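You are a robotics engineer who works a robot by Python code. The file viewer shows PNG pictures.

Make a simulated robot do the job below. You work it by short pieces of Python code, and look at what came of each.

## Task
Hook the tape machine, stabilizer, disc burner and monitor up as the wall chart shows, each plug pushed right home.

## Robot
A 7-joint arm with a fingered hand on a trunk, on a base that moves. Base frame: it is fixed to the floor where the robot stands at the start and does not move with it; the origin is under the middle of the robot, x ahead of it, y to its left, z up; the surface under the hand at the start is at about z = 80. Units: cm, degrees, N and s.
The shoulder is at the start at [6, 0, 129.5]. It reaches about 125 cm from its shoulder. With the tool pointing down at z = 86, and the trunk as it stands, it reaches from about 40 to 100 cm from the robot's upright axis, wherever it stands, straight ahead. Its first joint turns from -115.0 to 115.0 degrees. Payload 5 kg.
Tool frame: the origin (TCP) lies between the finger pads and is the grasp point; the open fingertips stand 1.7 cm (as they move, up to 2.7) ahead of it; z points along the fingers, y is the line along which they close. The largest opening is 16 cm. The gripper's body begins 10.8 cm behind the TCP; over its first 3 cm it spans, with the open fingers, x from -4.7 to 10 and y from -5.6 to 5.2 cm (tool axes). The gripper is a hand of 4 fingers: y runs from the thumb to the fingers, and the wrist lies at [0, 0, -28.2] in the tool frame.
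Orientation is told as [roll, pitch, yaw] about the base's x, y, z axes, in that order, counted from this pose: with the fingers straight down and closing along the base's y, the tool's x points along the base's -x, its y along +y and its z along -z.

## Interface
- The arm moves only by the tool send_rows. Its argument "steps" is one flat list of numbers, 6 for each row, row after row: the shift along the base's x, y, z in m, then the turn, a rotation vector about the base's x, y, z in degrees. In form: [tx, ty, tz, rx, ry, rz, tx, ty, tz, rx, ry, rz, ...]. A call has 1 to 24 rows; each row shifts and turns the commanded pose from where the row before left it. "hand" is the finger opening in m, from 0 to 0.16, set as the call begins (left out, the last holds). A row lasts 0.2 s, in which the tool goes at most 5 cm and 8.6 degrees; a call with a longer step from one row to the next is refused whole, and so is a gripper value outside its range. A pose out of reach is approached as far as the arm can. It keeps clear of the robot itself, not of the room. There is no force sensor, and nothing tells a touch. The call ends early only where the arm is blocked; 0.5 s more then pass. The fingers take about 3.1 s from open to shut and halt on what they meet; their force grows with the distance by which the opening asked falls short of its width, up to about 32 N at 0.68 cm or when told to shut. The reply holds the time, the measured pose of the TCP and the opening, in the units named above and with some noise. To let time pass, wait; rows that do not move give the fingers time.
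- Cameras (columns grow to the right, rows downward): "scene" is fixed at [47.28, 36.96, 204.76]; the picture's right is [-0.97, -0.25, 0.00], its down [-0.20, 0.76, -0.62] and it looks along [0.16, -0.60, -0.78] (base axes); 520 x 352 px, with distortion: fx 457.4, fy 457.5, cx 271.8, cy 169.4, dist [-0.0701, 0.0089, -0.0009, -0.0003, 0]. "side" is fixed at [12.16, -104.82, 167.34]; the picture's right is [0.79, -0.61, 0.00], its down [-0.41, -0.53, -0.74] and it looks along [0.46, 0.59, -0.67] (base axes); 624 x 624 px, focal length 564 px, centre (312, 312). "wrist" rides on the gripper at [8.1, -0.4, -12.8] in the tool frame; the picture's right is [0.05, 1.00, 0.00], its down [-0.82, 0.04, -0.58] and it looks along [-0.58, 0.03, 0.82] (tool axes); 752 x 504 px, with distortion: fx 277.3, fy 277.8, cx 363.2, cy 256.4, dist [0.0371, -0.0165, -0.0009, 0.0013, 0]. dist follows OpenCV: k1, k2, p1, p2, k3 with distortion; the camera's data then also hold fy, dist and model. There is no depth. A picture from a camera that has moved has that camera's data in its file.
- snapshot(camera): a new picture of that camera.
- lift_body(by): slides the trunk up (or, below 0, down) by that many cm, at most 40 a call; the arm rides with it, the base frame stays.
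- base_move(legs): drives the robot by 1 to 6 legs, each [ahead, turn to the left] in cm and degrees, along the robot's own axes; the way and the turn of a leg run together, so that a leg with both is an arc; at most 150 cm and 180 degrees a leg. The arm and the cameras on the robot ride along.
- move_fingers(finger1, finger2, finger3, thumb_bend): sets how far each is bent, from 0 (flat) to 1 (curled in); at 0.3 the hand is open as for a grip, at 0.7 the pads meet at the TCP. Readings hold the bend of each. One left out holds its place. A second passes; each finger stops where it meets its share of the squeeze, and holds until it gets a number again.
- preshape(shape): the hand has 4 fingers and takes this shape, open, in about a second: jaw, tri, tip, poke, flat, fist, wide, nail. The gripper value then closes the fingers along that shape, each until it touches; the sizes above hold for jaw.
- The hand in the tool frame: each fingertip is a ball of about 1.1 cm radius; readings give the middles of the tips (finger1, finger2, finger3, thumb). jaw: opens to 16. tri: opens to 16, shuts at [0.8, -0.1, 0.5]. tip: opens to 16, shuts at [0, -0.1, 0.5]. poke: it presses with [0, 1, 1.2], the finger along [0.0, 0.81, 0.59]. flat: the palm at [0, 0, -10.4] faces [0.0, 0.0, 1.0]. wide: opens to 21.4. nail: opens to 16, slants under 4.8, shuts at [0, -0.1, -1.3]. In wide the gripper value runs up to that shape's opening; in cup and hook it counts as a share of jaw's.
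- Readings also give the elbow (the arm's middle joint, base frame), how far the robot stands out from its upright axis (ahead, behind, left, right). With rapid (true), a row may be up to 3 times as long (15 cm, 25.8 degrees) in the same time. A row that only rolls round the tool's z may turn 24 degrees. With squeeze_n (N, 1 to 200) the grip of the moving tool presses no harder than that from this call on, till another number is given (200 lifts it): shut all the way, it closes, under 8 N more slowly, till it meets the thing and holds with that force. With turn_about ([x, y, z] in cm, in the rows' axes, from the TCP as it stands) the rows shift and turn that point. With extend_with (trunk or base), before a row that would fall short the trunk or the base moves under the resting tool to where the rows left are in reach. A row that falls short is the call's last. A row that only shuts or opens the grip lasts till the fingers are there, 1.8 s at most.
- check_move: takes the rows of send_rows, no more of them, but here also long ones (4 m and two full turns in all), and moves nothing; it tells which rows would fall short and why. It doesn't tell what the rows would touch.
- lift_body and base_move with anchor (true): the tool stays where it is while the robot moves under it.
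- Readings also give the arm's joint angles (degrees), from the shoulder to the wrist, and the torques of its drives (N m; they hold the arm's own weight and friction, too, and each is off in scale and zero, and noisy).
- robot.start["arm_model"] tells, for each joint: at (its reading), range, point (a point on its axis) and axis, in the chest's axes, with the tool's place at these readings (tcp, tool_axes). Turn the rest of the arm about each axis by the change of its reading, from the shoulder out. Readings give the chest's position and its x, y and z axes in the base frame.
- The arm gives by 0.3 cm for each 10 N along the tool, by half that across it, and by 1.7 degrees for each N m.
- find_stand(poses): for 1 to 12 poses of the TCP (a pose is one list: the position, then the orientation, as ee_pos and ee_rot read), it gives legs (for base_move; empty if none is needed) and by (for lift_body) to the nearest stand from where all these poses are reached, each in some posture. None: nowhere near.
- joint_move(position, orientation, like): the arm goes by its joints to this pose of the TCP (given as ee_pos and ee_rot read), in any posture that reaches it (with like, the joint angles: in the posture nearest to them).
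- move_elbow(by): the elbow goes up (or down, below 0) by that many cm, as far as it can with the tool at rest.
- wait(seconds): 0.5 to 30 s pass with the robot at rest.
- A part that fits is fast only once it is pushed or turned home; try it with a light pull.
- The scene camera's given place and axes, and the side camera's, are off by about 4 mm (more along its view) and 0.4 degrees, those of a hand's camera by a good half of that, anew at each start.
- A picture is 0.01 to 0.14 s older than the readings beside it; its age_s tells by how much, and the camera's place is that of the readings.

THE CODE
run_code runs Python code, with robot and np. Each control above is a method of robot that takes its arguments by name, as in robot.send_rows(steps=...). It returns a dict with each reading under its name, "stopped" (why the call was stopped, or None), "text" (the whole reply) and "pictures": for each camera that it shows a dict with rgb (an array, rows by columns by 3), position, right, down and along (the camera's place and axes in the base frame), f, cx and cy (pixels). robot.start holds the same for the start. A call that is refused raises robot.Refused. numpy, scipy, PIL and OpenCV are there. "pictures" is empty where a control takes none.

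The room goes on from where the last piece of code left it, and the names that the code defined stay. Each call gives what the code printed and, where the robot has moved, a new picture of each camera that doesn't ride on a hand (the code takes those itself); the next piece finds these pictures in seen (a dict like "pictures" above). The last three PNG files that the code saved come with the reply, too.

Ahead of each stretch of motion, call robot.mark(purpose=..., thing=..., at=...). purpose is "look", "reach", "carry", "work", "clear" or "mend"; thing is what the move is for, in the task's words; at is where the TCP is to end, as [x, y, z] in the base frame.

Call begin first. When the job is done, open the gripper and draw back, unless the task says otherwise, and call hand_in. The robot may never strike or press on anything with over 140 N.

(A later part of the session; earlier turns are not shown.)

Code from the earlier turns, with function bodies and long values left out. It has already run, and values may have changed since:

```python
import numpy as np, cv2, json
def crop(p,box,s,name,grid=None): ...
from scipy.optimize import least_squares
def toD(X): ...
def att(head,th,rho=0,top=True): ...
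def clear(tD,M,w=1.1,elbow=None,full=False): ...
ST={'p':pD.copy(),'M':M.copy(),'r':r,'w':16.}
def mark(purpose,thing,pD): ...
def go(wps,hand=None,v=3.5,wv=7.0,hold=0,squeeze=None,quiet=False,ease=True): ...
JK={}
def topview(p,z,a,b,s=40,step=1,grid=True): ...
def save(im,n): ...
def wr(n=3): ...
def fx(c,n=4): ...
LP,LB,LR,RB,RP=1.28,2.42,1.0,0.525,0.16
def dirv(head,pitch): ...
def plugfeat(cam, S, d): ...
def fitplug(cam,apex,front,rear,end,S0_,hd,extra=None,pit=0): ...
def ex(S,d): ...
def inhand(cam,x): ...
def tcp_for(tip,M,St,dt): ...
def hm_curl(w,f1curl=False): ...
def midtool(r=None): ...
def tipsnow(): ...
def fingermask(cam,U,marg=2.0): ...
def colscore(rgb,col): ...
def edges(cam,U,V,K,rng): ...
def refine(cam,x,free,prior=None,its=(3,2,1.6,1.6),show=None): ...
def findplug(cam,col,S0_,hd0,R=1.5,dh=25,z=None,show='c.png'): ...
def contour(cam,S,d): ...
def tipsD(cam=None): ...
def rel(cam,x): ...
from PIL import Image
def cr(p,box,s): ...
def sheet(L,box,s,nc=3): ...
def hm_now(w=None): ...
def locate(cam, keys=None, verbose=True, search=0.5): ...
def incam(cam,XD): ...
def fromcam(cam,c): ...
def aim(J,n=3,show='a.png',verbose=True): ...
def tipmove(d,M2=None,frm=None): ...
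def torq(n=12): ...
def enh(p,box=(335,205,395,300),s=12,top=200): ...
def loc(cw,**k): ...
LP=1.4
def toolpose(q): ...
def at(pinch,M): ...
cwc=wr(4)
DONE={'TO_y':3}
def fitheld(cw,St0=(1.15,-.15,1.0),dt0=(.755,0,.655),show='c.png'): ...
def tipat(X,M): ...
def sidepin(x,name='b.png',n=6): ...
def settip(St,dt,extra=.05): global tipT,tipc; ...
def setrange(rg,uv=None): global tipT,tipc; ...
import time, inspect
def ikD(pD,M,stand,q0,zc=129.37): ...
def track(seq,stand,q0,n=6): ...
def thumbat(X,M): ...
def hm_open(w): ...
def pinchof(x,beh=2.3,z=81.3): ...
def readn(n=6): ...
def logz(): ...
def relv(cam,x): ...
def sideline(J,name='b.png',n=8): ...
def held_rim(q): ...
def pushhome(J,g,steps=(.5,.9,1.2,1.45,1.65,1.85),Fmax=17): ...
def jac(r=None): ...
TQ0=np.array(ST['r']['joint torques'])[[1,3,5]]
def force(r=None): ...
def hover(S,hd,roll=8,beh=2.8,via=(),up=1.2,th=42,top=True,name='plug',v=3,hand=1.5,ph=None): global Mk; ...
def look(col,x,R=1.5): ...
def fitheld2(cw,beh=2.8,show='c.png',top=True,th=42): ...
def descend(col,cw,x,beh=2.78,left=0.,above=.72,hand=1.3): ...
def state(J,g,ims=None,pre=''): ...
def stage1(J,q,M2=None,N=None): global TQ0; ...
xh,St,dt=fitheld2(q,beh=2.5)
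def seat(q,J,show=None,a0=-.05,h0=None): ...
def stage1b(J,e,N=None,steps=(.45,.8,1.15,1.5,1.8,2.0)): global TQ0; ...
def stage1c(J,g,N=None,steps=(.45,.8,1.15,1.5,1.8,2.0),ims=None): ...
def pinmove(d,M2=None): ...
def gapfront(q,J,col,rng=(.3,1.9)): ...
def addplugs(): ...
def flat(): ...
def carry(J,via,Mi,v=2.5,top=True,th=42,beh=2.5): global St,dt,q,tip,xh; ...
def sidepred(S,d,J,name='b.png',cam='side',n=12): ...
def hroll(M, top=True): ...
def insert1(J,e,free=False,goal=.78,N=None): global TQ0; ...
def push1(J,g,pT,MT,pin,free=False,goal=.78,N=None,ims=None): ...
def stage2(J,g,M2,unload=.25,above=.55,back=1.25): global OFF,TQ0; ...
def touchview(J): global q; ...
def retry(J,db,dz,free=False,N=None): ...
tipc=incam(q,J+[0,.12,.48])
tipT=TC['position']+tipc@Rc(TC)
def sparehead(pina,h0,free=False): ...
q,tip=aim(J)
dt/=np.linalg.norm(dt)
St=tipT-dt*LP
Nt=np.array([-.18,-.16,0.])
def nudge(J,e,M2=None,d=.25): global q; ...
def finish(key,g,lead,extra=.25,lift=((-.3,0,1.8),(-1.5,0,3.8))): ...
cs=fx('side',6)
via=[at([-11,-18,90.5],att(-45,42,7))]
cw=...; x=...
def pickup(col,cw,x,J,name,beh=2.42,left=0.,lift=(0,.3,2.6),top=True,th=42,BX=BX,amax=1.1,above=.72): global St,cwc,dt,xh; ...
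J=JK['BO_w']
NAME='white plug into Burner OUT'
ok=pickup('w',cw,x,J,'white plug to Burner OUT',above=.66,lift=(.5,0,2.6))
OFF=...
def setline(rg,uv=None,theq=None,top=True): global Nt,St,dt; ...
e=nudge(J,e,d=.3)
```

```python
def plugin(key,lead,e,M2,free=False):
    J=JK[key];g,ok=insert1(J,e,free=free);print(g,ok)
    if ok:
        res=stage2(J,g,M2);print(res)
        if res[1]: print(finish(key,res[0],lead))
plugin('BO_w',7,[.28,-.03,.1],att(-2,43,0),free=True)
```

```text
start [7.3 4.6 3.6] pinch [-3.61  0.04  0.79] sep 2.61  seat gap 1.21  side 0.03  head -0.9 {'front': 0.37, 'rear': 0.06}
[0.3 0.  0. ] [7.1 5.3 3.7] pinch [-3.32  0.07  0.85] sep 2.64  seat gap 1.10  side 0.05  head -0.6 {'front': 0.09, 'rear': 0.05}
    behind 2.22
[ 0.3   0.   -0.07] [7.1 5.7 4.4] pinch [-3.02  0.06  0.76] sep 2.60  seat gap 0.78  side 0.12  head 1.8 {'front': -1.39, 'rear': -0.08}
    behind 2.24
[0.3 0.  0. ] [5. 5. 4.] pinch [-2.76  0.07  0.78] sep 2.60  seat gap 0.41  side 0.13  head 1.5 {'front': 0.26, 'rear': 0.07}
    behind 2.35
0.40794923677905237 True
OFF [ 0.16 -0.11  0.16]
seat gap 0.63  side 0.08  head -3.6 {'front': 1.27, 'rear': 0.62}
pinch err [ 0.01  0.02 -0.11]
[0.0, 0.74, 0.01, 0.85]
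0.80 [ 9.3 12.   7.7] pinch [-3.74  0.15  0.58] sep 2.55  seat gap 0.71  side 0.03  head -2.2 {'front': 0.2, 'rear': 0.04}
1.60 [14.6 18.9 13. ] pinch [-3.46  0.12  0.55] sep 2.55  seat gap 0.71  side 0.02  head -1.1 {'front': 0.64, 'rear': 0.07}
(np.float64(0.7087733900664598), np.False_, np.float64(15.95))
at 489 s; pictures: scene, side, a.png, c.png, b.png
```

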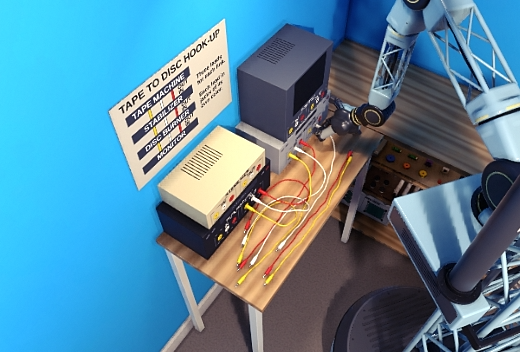

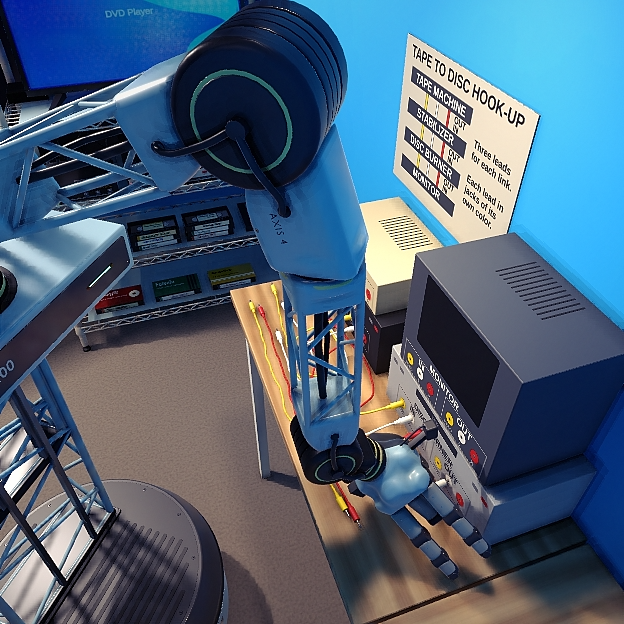

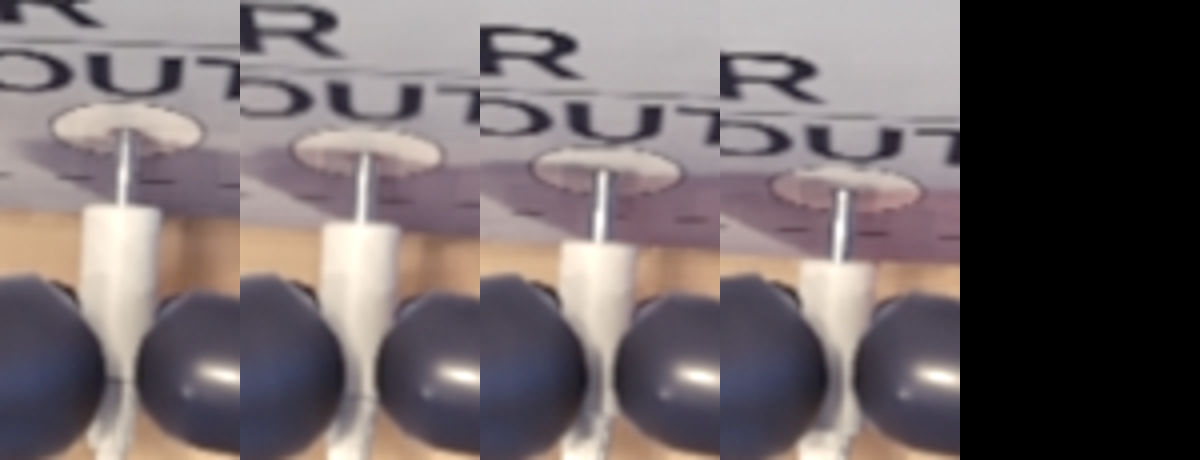

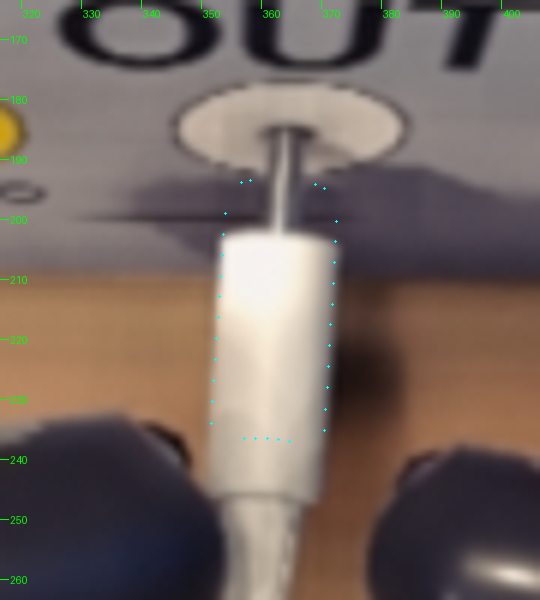

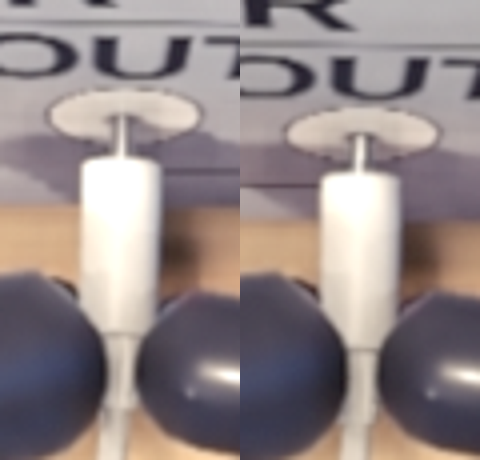

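```python
J=JK['BO_w'];q=loc(wr(6));g=seat(q,J,a0=-.7,show='a.png');logz();print(force(),ST['r']['joint torques']);sidepred(J+[-g,0,0],np.array([1.,0,0]),J,n=16)
print(tipsD(q));print(clear(*toolpose(q),.3,full=True))
```

```text
locate ['BI_y', 'BI_r', 'BO_y', 'BO_w', 'BO_r'] shift [0.01 0.02 0.03] rot [-0.11 -0.01  0.04] rms px 0.06
seat gap 0.71  side 0.02  head -1.2 {'front': 0.59, 'rear': 0.11}
err [-0.8  -0.2   0.12] rot [ 0.07 -0.1  -0.22] tq [-49.72 -13.27   0.5   -4.03] z f/t 85.11 85.2 tips [-0.03  1.11 -1.18] [ 0.04 -1.44 -1.23] w 12.95
[14.6 18.9 13. ] [-4.47, -49.72, 7.21, -13.27, 0.5, -4.03, -0.08]
side px per cm z [ 0.99 -3.34]
[[ -2.4  -38.11  87.53]
 [ -3.87 -26.57  85.14]
 [ -6.77 -37.95  83.3 ]
 [ -3.75 -24.02  85.23]]
[('f3/table', 2.2), ('f1/burn', 2.2), ('thumb/burn', 2.2), ('f2/burn', 2.3), ('cam/mon', 3.6), ('f2/table', 3.9), ('thumb/table', 3.9), ('thumb/BI_r', 4.1)]
at 489 s; pictures: a.png, b.png
```

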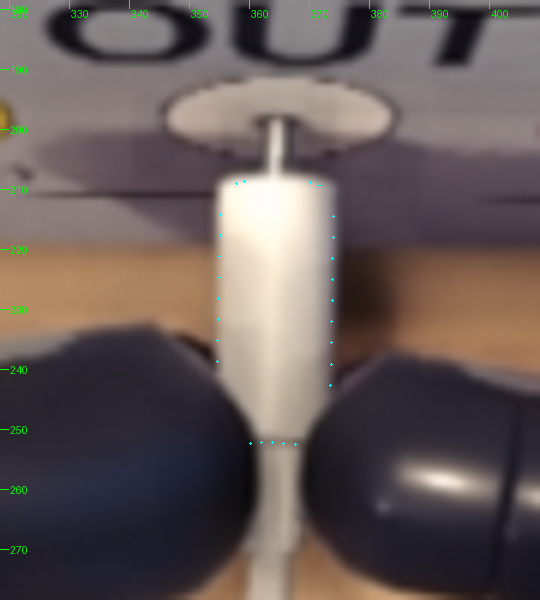

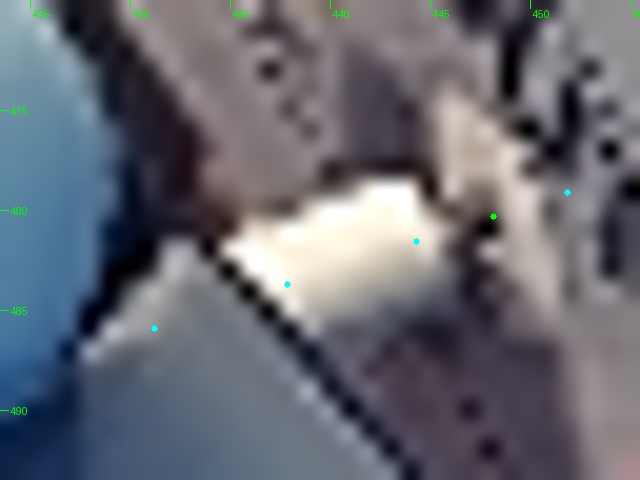

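```python
def seat(q,J,show=None,a0=-.05,h0=None,verbose=True):
    best=None;cand=[]
    for h in (0,-5,4):
        for gg in np.arange(-.05,1.6,.07):
            S=np.array([J[0]-gg,J[1]-max(gg-.0,0)*0-(gg+.3)*np.sin(np.radians(h)),J[2]]);U,V,K=contour(q,S,dirv(h,0));off,g=edges(q,U,V,K,1.2)
            m=~fingermask(q,U,0);w=np.array([{'pin':0,'body':.3,'rel':0,'apex':0,'front':1.5,'rear':1.5}[k] for k in K])*m
            cand.append(((np.minimum(g,30)*w).sum()-3*abs(gg+a0),gg,h))
    cand.sort(reverse=True);st=[(-a0,0)]
    for c in cand:
        if all(abs(c[1]-s[0])>.15 or c[2]!=s[1] for s in st): st.append(c[1:])
        if len(st)>5: break
    for gg,h in st:
        x=np.array([J[0]-gg,J[1]-(gg+.3)*np.sin(np.radians(h)),J[2],h,0.])
        for rng in (3,2,1.5):
            U,V,K=contour(q,x[:3],dirv(x[3],x[4]));off,g=edges(q,U,V,K,rng);T=U+V*off[:,None];m=~fingermask(q,U,0)
            w=np.clip(g/12,0,1)*m*np.array([{'pin':0,'body':1,'rel':0,'apex':0,'front':.5,'rear':1}[k] for k in K])
            w[K=='rear']=np.clip(g[K=='rear']/6,0,1)
            def f(y):
                xx=x.copy();xx[[0,1,3]]=y;U2=contour(q,xx[:3],dirv(xx[3],xx[4]))[0];return np.r_[((U2-T)*V).sum(1)*w/.35,(y[1]-J[1]+(J[0]-y[0]+.3)*np.sin(np.radians(y[2])))/.25]
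            x[[0,1,3]]=least_squares(f,x[[0,1,3]],loss='cauchy',f_scale=1.5,x_scale=[.1,.1,2]).x
        U,V,K=contour(q,x[:3],dirv(x[3],x[4]));e=((T-U)*V).sum(1)
        ww=np.array([{'pin':0,'body':.5,'rel':0,'apex':0,'front':1.5,'rear':1.5}[k] for k in K])*((w>0)|(K=='rear'))
        sc=(np.minimum(g,30)*np.exp(-e**2/1.0)*ww).sum()
        if J[0]-x[0]<-.15: sc=-1
        if best is None or sc>best[0]: best=(sc,x.copy(),U,e,K,w,g)
    sc,x,U,e,K,w,g=best
    if verbose: print('gap %.2f side %.2f head %.1f'%(J[0]-x[0],x[1]-J[1],x[3]),' '.join('%s %.1f/%d'%(k,np.median(e[K==k]),np.median(g[K==k])) for k in ('front','rear')))
    if show:
        c=U.mean(0).astype(int);box=(c[0]-45,c[1]-50,c[0]+45,c[1]+50);sc=6
        im=np.array(crop(q,box,sc,show,10))
        for u,ww in zip(U,w):
            if ww>.2: cv2.circle(im,tuple(np.round((u-box[:2]+.5)*sc).astype(int)),1,(0,255,255),-1)
        save(im,show)
    return J[0]-x[0]
t0=time.time()
for a0 in (-.05,-.7,-1.3): seat(q,J,a0=a0)
print(time.time()-t0)
```

```text
gap 0.71 side 0.02 head -1.2 front 0.7/99 rear 0.1/27
gap 0.71 side 0.02 head -1.4 front 0.7/100 rear 0.2/27
gap 0.71 side 0.02 head -1.2 front 0.7/99 rear 0.1/27
11.517062902450562
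at 489 s; pictures: none, as the robot has not moved
```

```python
exec(inspect.getsource(stage2).replace("if Fm>23 or","if Fm>27 or").replace("def stage2","def stage2") if False else '''
def stage2(J,g,M2,unload=.25,above=.55,back=1.25):
    global TQ0,OFF
    M=ST['M'];go([(ST['p']+[-unload,0,0],M)],v=.3,quiet=True)
    ST['r']=robot.send_rows(steps=[0.]*6,hand=.0115,squeeze_n=200);ST['w']=1.15
    q=loc(wr(),verbose=False);pT,MT=toolpose(q);OFF=pT-ST['p'];print('OFF',OFF)
    P2=np.array([J[0]-g-LB-back,J[1]+.12+.017*hroll(M2)[2],J[2]+above]);pin=pT+MT@midtool()
    go([at([P2[0]+.3,P2[1],max(pin[2]-.1,P2[2])],M2),at(P2,M2)],v=.6,wv=3,quiet=True)
    q=loc(wr(),verbose=False);pT,MT=toolpose(q);pin=pT+MT@midtool();g=seat(q,J,a0=-g,show='c.png');P2[0]=J[0]-g-LB-back;e=P2-pin;print('pinch err',e)
    if np.abs(e).max()>.8: print('CHECK');return g,False,0
    if np.abs(e).max()>.2: go([(ST['p']+e,M2)],v=.3,quiet=True)
    TQ0=np.array(ST['r']['joint torques'])[[1,3,5]]
    ST['r']=robot.send_rows(steps=[0.]*12,hand=0.,squeeze_n=25);ST['w']=0
    ST['r']=robot.move_fingers(finger1=0.0,finger3=0.0);print(ST['r']['bend'])
    mark('work',NAME,ST['p']+[g+.6,0,0])
    ims=[];p0=ST['p'].copy();da=0;Fm=0
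    for i in range(7):
        da+=max(.2,min(g*.8+.3,.8 if Fm<14 else .5)) if i<2 else max(.2,min(g,.3))
        go([(p0+[da,0,0],M2)],v=.25,quiet=True)
        q,pT,MT,pin,F,g=state(J,g-.25,ims,'%.2f'%da);Fm=F[1:].mean()
        if Fm>28 or g<.11 or J[0]-g-pin[0]<2.8: break
    save(np.hstack(ims),'b.png');return g,g<.11,Fm
''')
mark('mend',NAME,ST['p'])
res=stage2(J,.71,att(-2,43,0),unload=.75);print(res)
if res[1]: print(finish('BO_w',res[0],7))
```

```text
OFF [ 0.1  -0.01  0.21]
gap 0.68 side 0.05 head -1.0 front 0.5/82 rear 0.1/31
pinch err [0.07 0.06 0.08]
[0.0, 0.74, 0.0, 0.86]
0.80 [15.  15.2 12.4] pinch [-4.17  0.13  0.53] sep 2.33  gap 0.44 side 0.01 head 1.0 front 0.4/59 rear 0.1/31
1.45 [18.5 22.5 15.4] pinch [-3.78  0.13  0.54] sep 2.33  gap 0.06 side 0.02 head 1.2 front 0.1/38 rear -0.0/30
(np.float64(0.0559239480841931), np.True_, np.float64(18.95))
last [23.9 28.7 19.7] pinch [-3.74  0.13  0.51] sep 2.33  gap 0.05 side 0.01 head 1.1 front 0.1/39 rear -0.0/29
pull [-2.2 -0.8 -3.1] pinch [-3.87  0.1   0.52] sep 2.36  gap 0.03 side 0.01 head 1.2 front -0.1/37 rear 0.0/28
gap 0.04 side 0.03 head 1.0 front -0.0/25 rear -0.0/24
True
at 502 s; pictures: scene, side, c.png, b.png, a.png
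```

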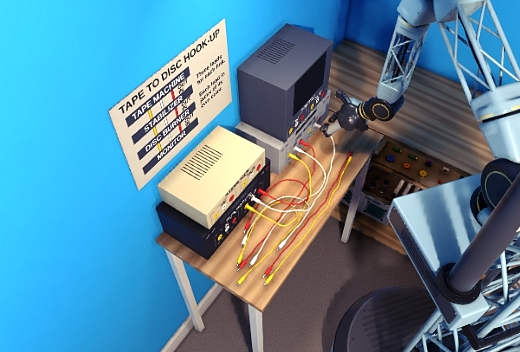

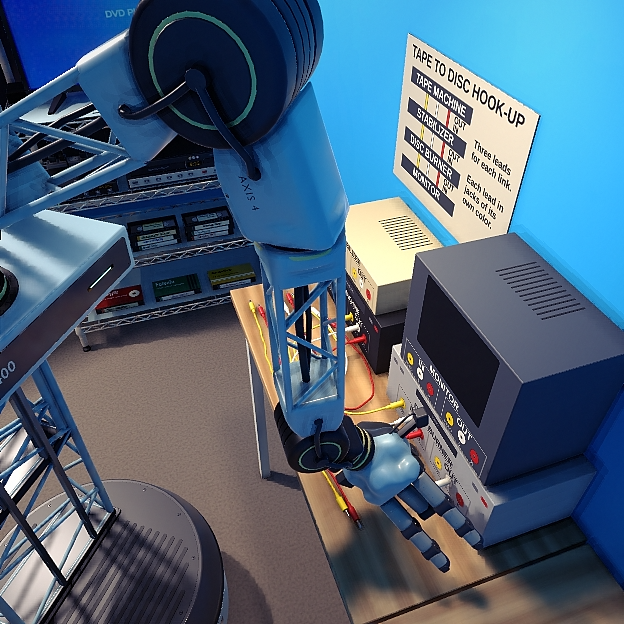

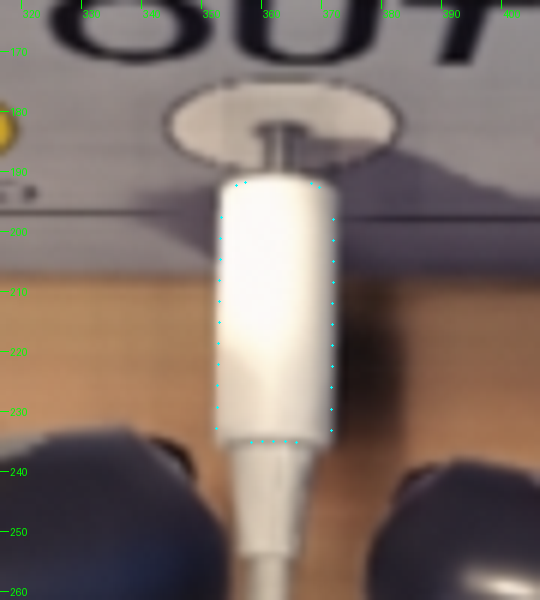

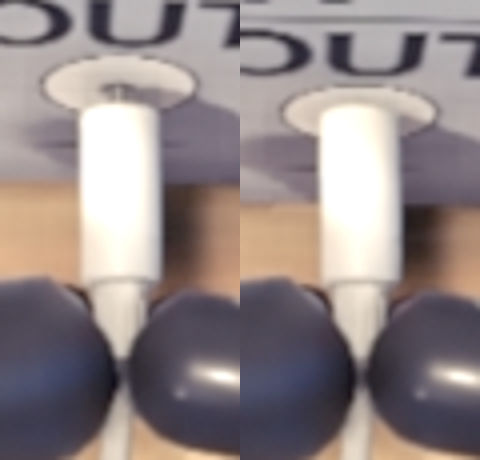

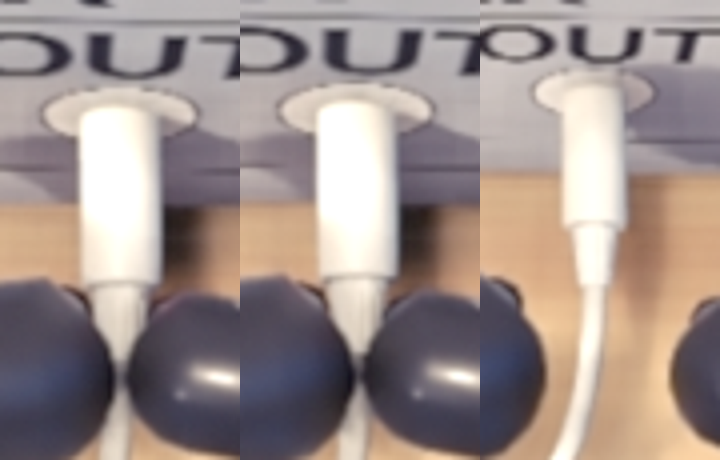

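```python
cw=wr();save(cw['rgb'],'c.png')
cc=fx('scene',8);save(topview(cc,80.4,(-24,2),(-38,42),s=13,step=2),'a.png')
save(topview(loc(cw),80.4,(-24,0),(-36,-4),s=25,step=2),'b.png')
```

```text
locate ['BI_y', 'BI_r', 'BO_y', 'BO_r'] shift [ 0.07 -0.06 -0.02] rot [-0.1  -0.03  0.05] rms px 0.02
at 502 s; pictures: c.png, a.png, b.png
```

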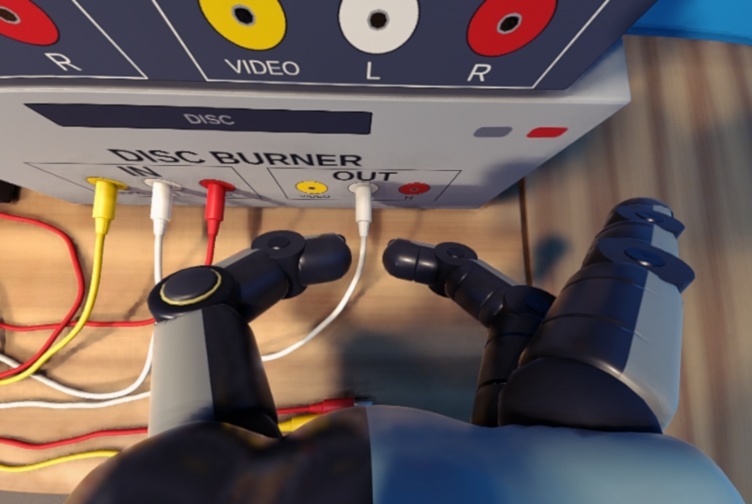

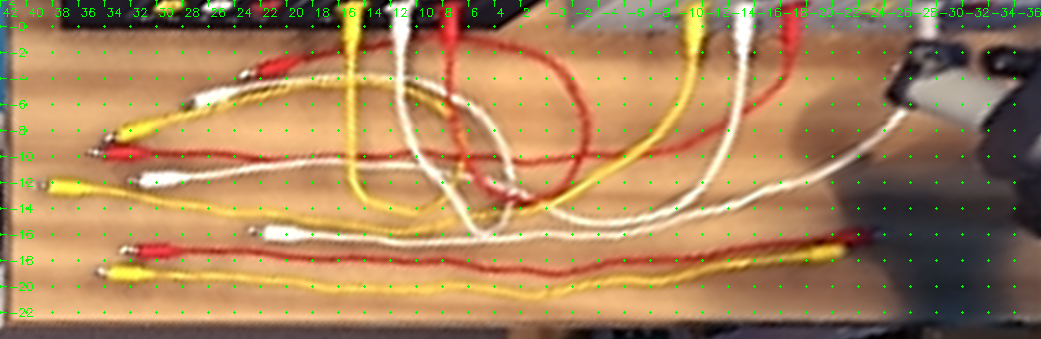

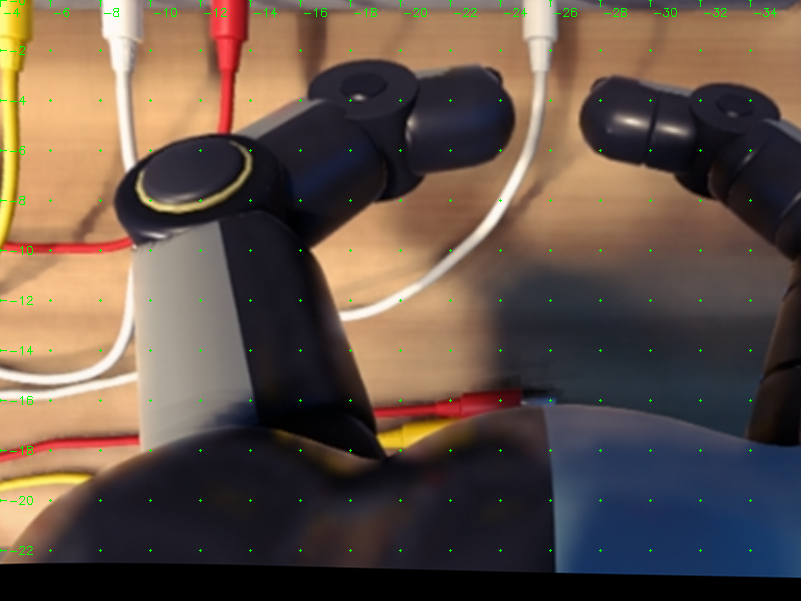

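```python
OFF=np.array([.1,.05,.2])
via=[at([-12,-26,89.5],att(-45,42,5))]
x=hover((-16.0,-24.75),-80,roll=6,via=via,name='red plug',ph=-85,beh=-.4,up=1.4)
cw,x=look('r',x);save(cw['rgb'],'b.png');print(tipsD(cw))
x9=findplug(cw,'y',(-17.25,-22.4),-83,show='a.png')
```

```text
(15, [('thumb/table', 1.0), ('f2/table', 1.3), ('thumb/BO_w', 3.3), ('f2/BO_w', 3.6), ('f3/table', 4.5), ('thumb/burn', 4.7)])
err [ 0.22 -0.14  0.25] rot [-0.19 -0.01 -0.1 ] tq [-42.84  -1.13   0.17  -1.42] z f/t 82.85 82.64 tips [-0.05  1.75 -1.17] [-0.03 -1.99 -1.39] w 1.56
plug r [-16.21 -24.81  80.61 -85.23   0.  ] score 0.87 {'body': 0.09, 'apex': -0.25, 'rel': 0.23, 'pin': -0.32, 'front': 0.24}
rel (behind,left,above) [-0.56  0.27  2.11]
[[-27.68 -29.48  86.21]
 [-17.73 -25.73  82.83]
 [-28.85 -25.23  82.2 ]
 [-14.07 -24.96  82.61]]
plug y [-17.33 -22.56  80.61 -83.76   0.  ] score 0.35 {'body': 0.15, 'apex': -0.57, 'rel': 0.05, 'pin': -0.05, 'front': 0.33}
at 505 s; pictures: scene, side, c.png, b.png, a.png
```

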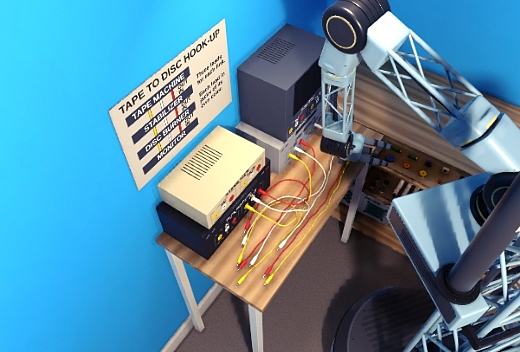

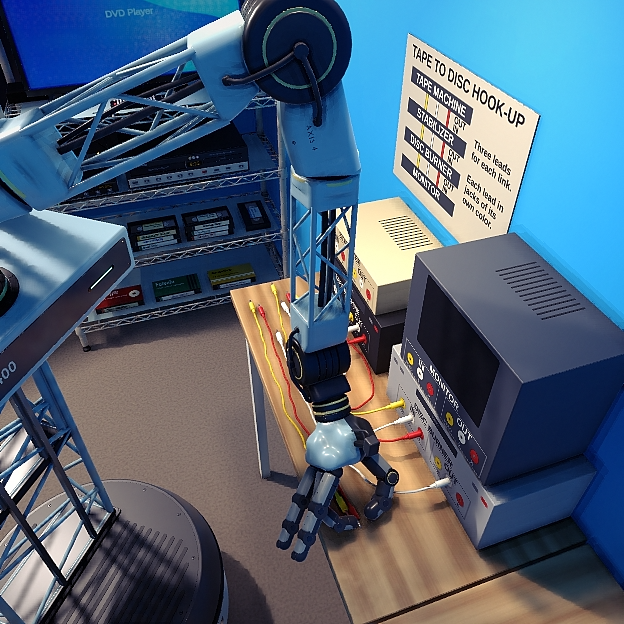

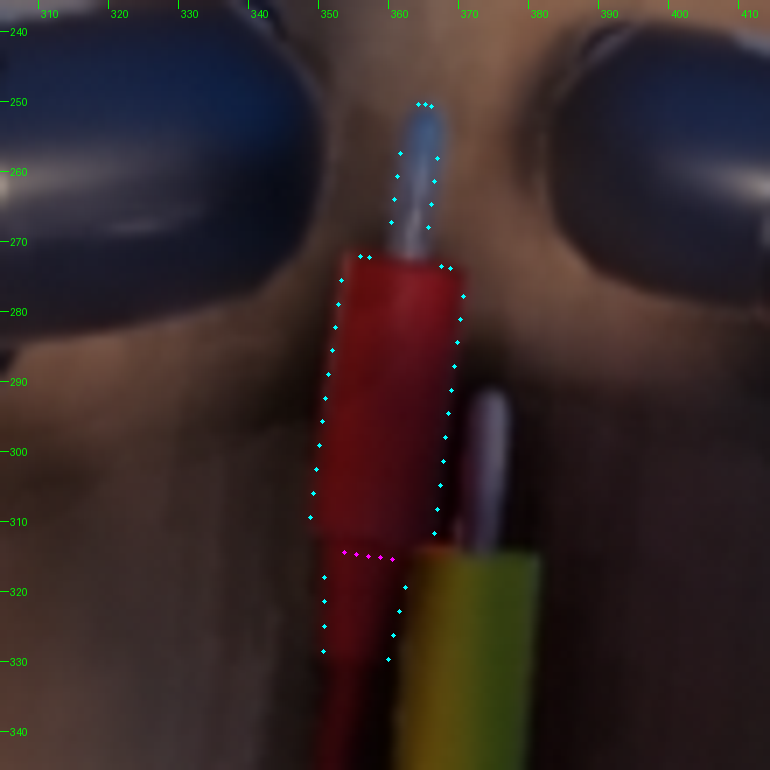

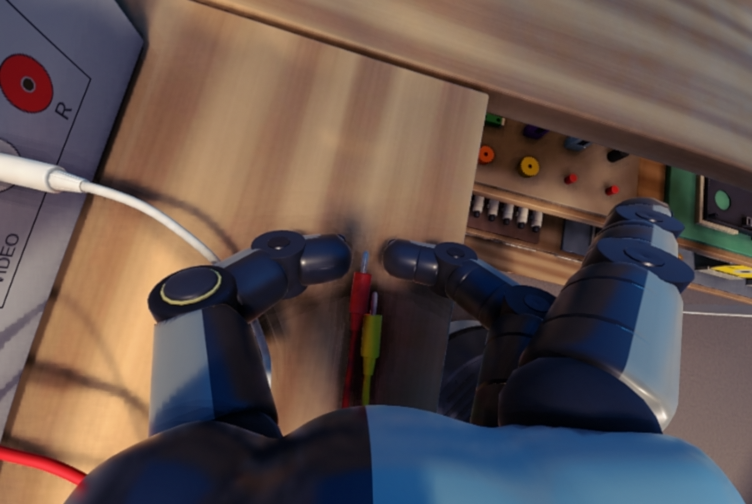

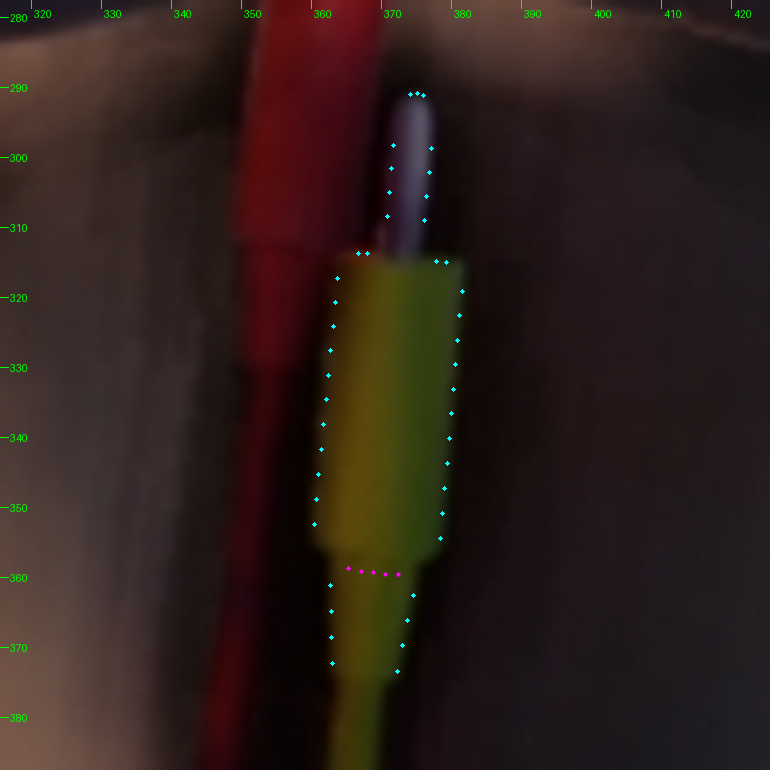

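```python
p0=ST['p'].copy();M=ST['M']
mark('work','roll red plug clear of the yellow one',p0+[3.3,1.9,-1.15])
go([(p0+[-.15,.5,-.6],M),(p0+[-.1,.55,-1.12],M),(p0+[1.4,.8,-1.12],M),(p0+[3.2,1.8,-1.12],M)],v=.7,quiet=True);logz()
cw=wr();x=findplug(cw,'r',(-12.8,-24.6),-72,R=2);print(relv(cw,x));save(cw['rgb'],'b.png')
save(topview(cw,80.5,(-22,-6),(-32,-14),s=35,step=2),'a.png')
```

```text
err [ 0.16 -0.11  0.19] rot [-0.17 -0.08 -0.53] tq [-42.87  -2.21   0.15  -1.53] z f/t 81.67 81.46 tips [-0.05  1.75 -1.17] [-0.03 -1.99 -1.39] w 1.53
plug r [-13.62 -23.69  80.61 -72.98   0.  ] score 0.88 {'body': -0.11, 'apex': -0.17, 'rel': -0.1, 'pin': -0.19, 'front': 0.28}
(np.float64(0.014318844407703242), np.float64(0.8775641329212551), np.float64(1.009452944862872))
at 507 s; pictures: scene, side, c.png, b.png, a.png
```

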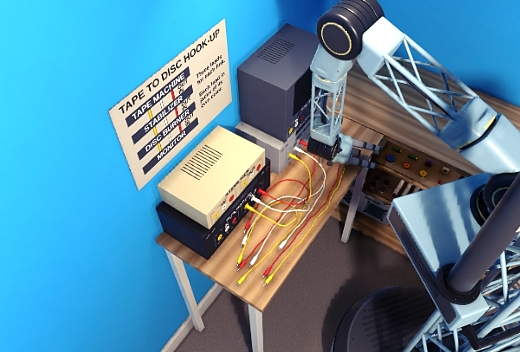

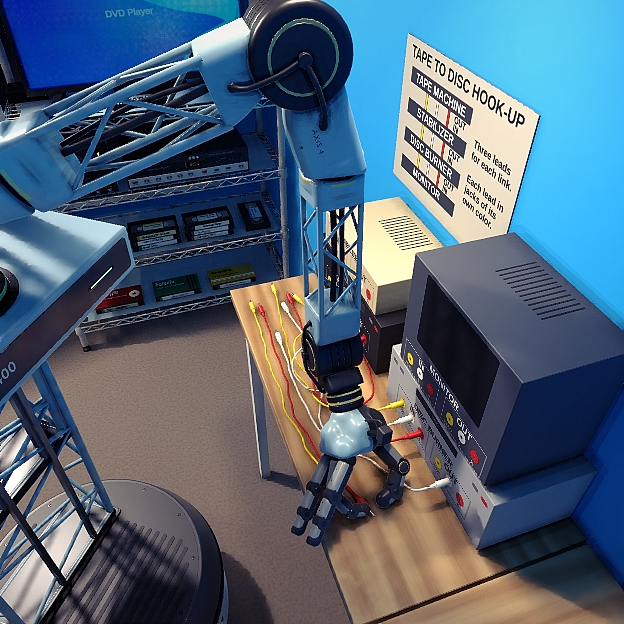

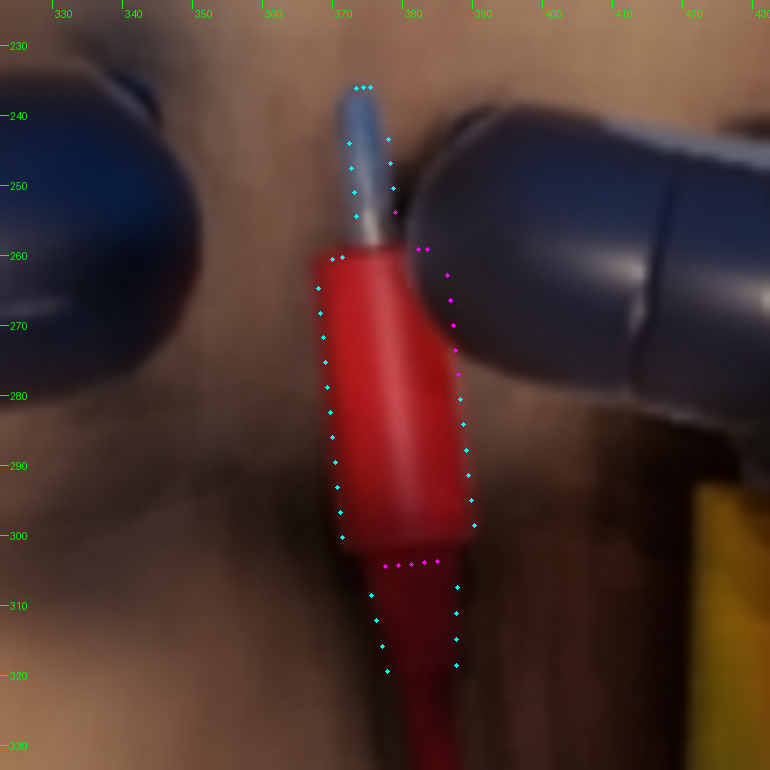

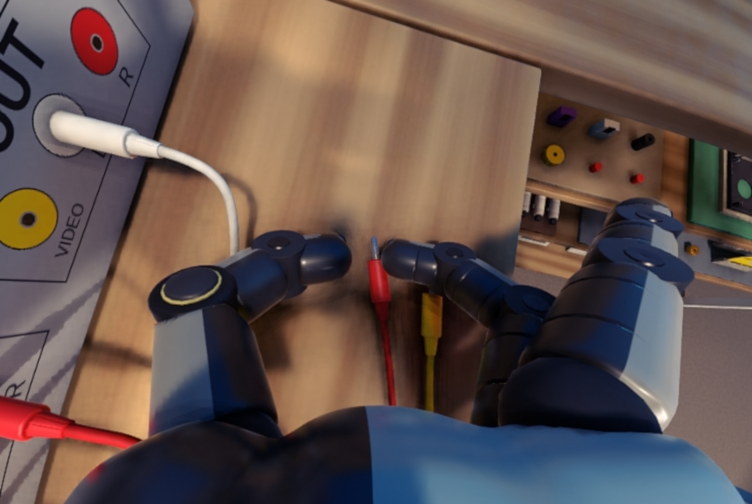

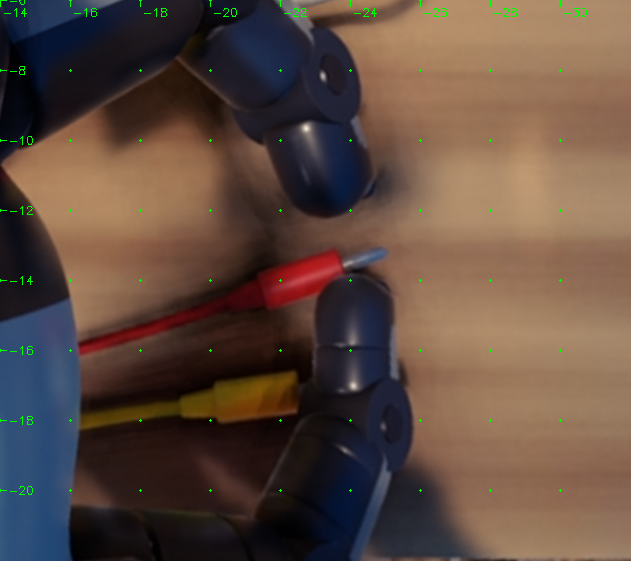

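```python
OFF=np.array([.16,-.08,.19]);Mk=att(-74,42,10);P=pinchof(x,2.42,81.9);n=dirv(x[3]+90,0)
mark('reach','red plug',at(P,Mk)[0])
go([at(pinchof(x,.2,82.3)+n*.2,att(-77,42,8)),at(P+n*.3+[0,0,.25],Mk)],v=.8,wv=3,quiet=True)
cw,x=look('r',x)
J=JK['BO_r'];NAME='red plug into Burner OUT'
ok=pickup('r',cw,x,J,'red plug to Burner OUT',left=.25,above=.75,lift=(.3,-.5,2.6))
if ok:
    OFF=np.array([.1,-.1,.2])
    carry(J,[at([-12.5,-27,86.5],att(-55,42,5)),at([-8.5,-29.3,87],att(-12,42,-6))],att(2,42.5,-8.5))
else: Image.open('d.png').save('a.png')
```

```text
plug r [-13.71 -23.74  80.61 -71.99   0.  ] score 0.93 {'body': -0.08, 'rear': -0.23, 'apex': -0.69, 'rel': -0.09, 'pin': -0.32, 'front': 0.11}
rel (behind,left,above) [2.39 0.34 1.46]
err [ 0.17 -0.09  0.32] rot [ 0.22 -0.43 -0.25] tq [-38.84   1.44   0.37   0.14] z f/t 81.8 81.51 tips [-0.04  1.61 -1.2 ] [ 0.03 -1.97 -1.55] w 1.34
plug r [-13.58 -23.63  80.61 -72.47   0.  ] score 0.92 {'body': -0.16, 'rear': -0.68, 'apex': -0.68, 'rel': -0.2, 'pin': -0.33, 'front': 0.02}
rel (behind,left,above) [2.45 0.32 0.88]
err [ 0.34 -0.05  0.25] rot [ 0.22 -0.19 -0.35] tq [-38.76   0.39   0.45  -0.45] z f/t 81.7 81.42 tips [ 0.03  1.26 -1.16] [ 0.   -1.52 -1.46] w 0.23
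locate: too few []
desk range 16.23
bend [0.01, 0.74, 0.01, 0.85]
held [-13.54 -24.27  83.15 -76.27  -3.95] {'body': -0.14, 'rear': 0.28, 'apex': -0.01, 'rel': 0.14, 'pin': -0.02, 'front': 0.09} 
  St [ 1.27 -0.09  1.08] nail behind 1.88 theta_eq 46.2 yaw 1.2
tip range 16.44 [[366.97 193.48]]
sep 2.64
(14, [('f3/table', 0.6), ('thumb/BO_w', 1.0), ('thumb/table', 2.9), ('f2/table', 3.2), ('thumb/burn', 3.3), ('f2/burn', 3.3)])
err [0.12 0.12 0.35] rot [ 0.1  -0.08 -0.28] tq [-45.47  -3.83   0.31  -1.45] z f/t 85.42 86.02 tips [-0.06  1.12 -1.08] [-0.01 -1.52 -1.32] w 12.79
locate ['BI_r', 'BO_y', 'BO_r'] shift [-0.03 -0.05  0.03] rot [0.01 0.01 0.04] rms px 0.04
to hole [ 0.65  0.01 -0.08]
side px per cm z [ 1.1  -3.29]
at 518 s; pictures: scene, side, c.png, a.png, b.png
```

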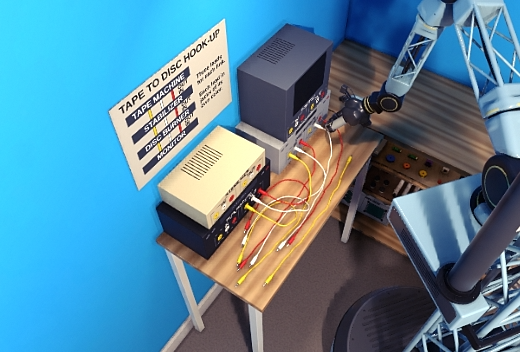

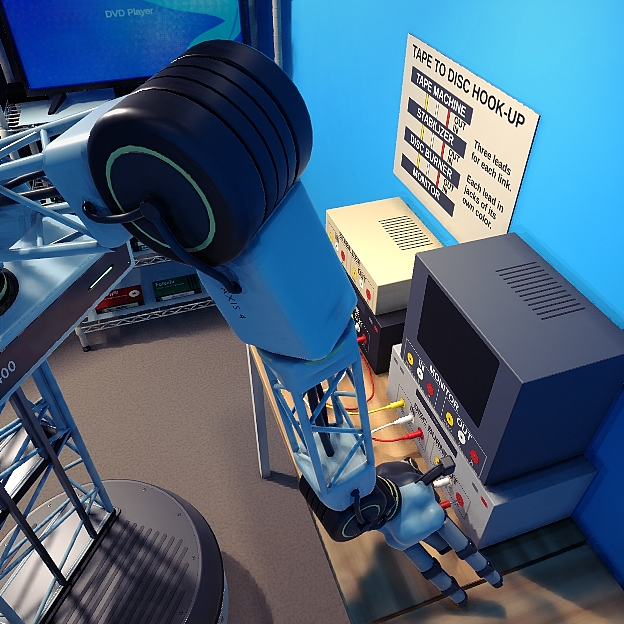

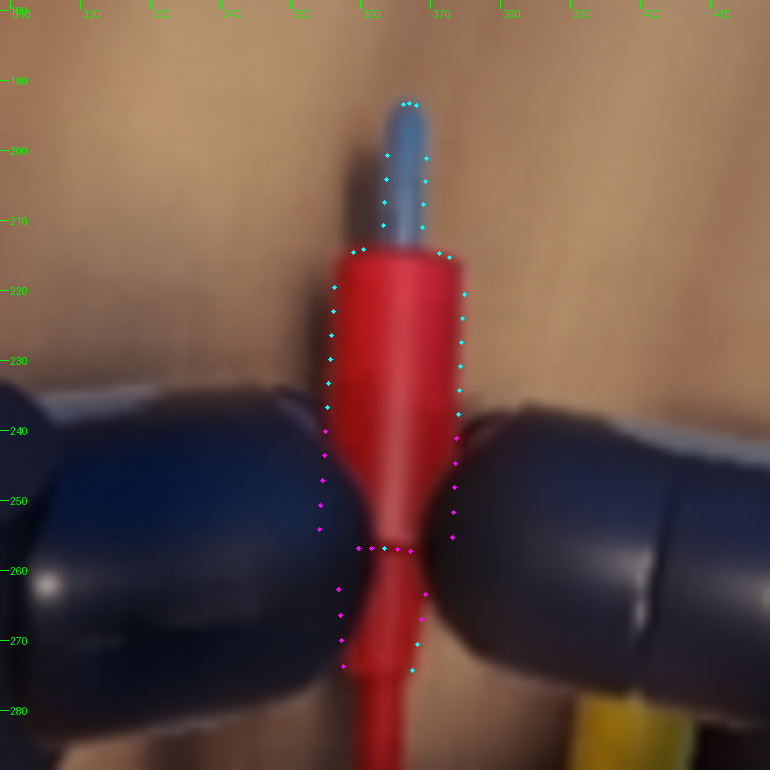

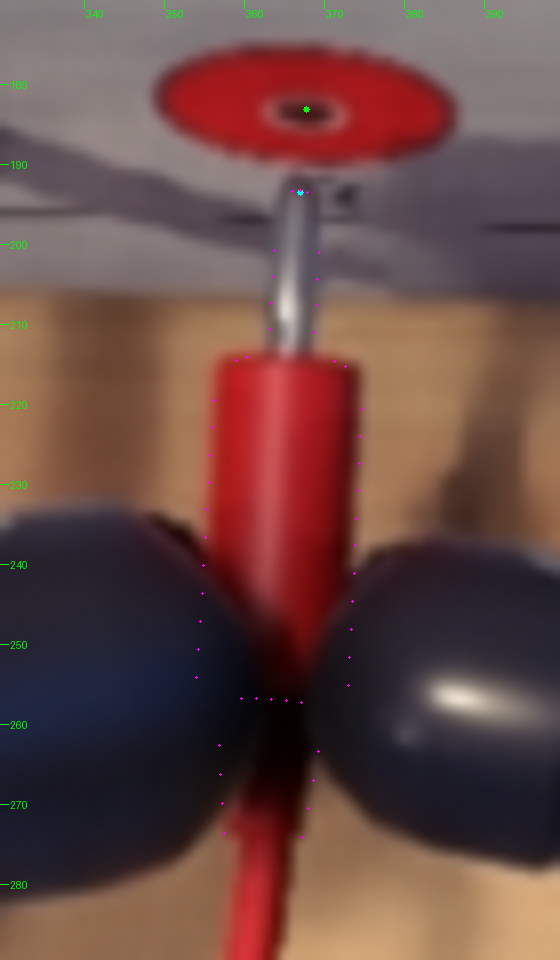

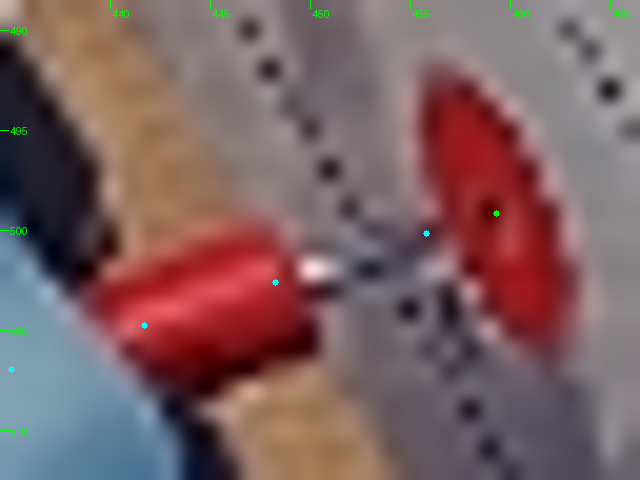

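```python
def insert1(J,e,free=False,goal=.78,N=None,bias=-.05):
    global TQ0
    N=Nt if N is None else N;ims=[];M=ST['M'];e=np.array(e,float)
    mark('work',NAME,ST['p']+e+[1.4,0,0])
    if e[0]>.37:
        go([(ST['p']+e+[-.22,0,0],M)],v=.25,quiet=True)
        q=loc(wr(),verbose=False);e=J-fromcam(q,tipc);print('to hole',e);ims.append(enh(q,(335,165,395,280),4,220));e[1]+=bias
    TQ0=np.array(ST['r']['joint torques'])[[1,3,5]];p0=ST['p']+e
    go([(p0+[-min(.1,e[0]*.5),0,0],M),(p0+[.25,0,0],M)],v=.2,quiet=True)
    q,pT,MT,pin,F,g=state(J,1.2,ims,'start')
    if g>1.32 and F[1:].mean()<1.8:
        go([(ST['p']+[.17,0,0],M)],v=.2,quiet=True);q,pT,MT,pin,F,g=state(J,1.15,ims,'start2')
    if g>1.32: save(np.hstack(ims),'a.png');print('NOT IN');return g,False
    return push1(J,g,pT,MT,pin,free,goal,N,ims)
def plugin(key,lead,e,M2,free=False,above=.55):
    J=JK[key];g,ok=insert1(J,e,free=free);print(g,ok)
    if ok:
        res=stage2(J,g,M2,above=above);print(res)
        if res[1]: print(finish(key,res[0],lead))
setline(16.5,(367.2,192.0),42.5)
plugin('BO_r',8,J-fromcam(q,tipc),att(0,42,-8.8),free=True,above=.62)
```

```text
Nt [-0.18 -0.12 -0.1 ]
to hole [ 0.25 -0.05  0.11]
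start [3.  2.1 0.8] pinch [-3.78 -0.22  0.98] sep 2.64  gap 1.03 side -0.07 head 2.0 front -0.1/13 rear 0.1/1
[ 0.06  0.15 -0.07] [ 1.8 -0.2  0.7] pinch [-3.76 -0.17  0.98] sep 2.64  gap 1.18 side -0.05 head 0.9 front 0.5/26 rear 0.4/2
    behind 2.57
[ 0.3   0.1  -0.06] [3.2 8.1 5.5] pinch [-3.66 -0.13  0.9 ] sep 2.64  gap 1.14 side -0.04 head -0.5 front 0.4/26 rear 0.8/2
    behind 2.52
[0.3  0.05 0.  ] [5.5 5.1 3.8] pinch [-3.18 -0.09  0.89] sep 2.64  gap 0.94 side -0.02 head -2.9 front -0.4/22 rear -0.9/1
    behind 2.24
[0.3 0.  0. ] [1.9 4.1 4. ] pinch [-2.92 -0.03  0.88] sep 2.64  gap 0.87 side 0.03 head -1.4 front -0.7/23 rear -0.3/6
    behind 2.04
[0.3 0.  0. ] [-3.7  4.1  2.9] pinch [-2.78 -0.14  0.81] sep 2.46  gap 0.87 side 0.00 head -3.0 front -0.7/27 rear -0.2/10
    behind 1.91
[0.3  0.   0.11] [0.8 3.9 3.2] pinch [-2.43 -0.04  0.9 ] sep 2.35  gap 0.74 side -0.14 head -7.2 front -1.6/18 rear -0.2/7
    behind 1.69
0.7374505419309508 True
OFF [-0.06 -0.15  0.21]
gap 1.12 side 0.05 head -2.0 front 0.5/26 rear 0.1/16
pinch err [-0.47  0.04  0.03]
[0.1, 0.75, 0.0, 0.84]
0.80 [-0.2  2.  -0.7] pinch [-4.05  0.06  0.76] sep 1.63  gap 1.18 side -0.01 head -0.4 front 0.0/30 rear 0.5/0
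1.60 [ 0.3  2.  -1.8] pinch [-3.26  0.01  0.83] sep 1.79  gap 1.12 side -0.05 head 0.4 front 0.2/35 rear -0.5/1
(np.float64(1.116154348657179), np.False_, np.float64(0.09999999999999998))
at 536 s; pictures: scene, side, a.png, c.png, b.png
```

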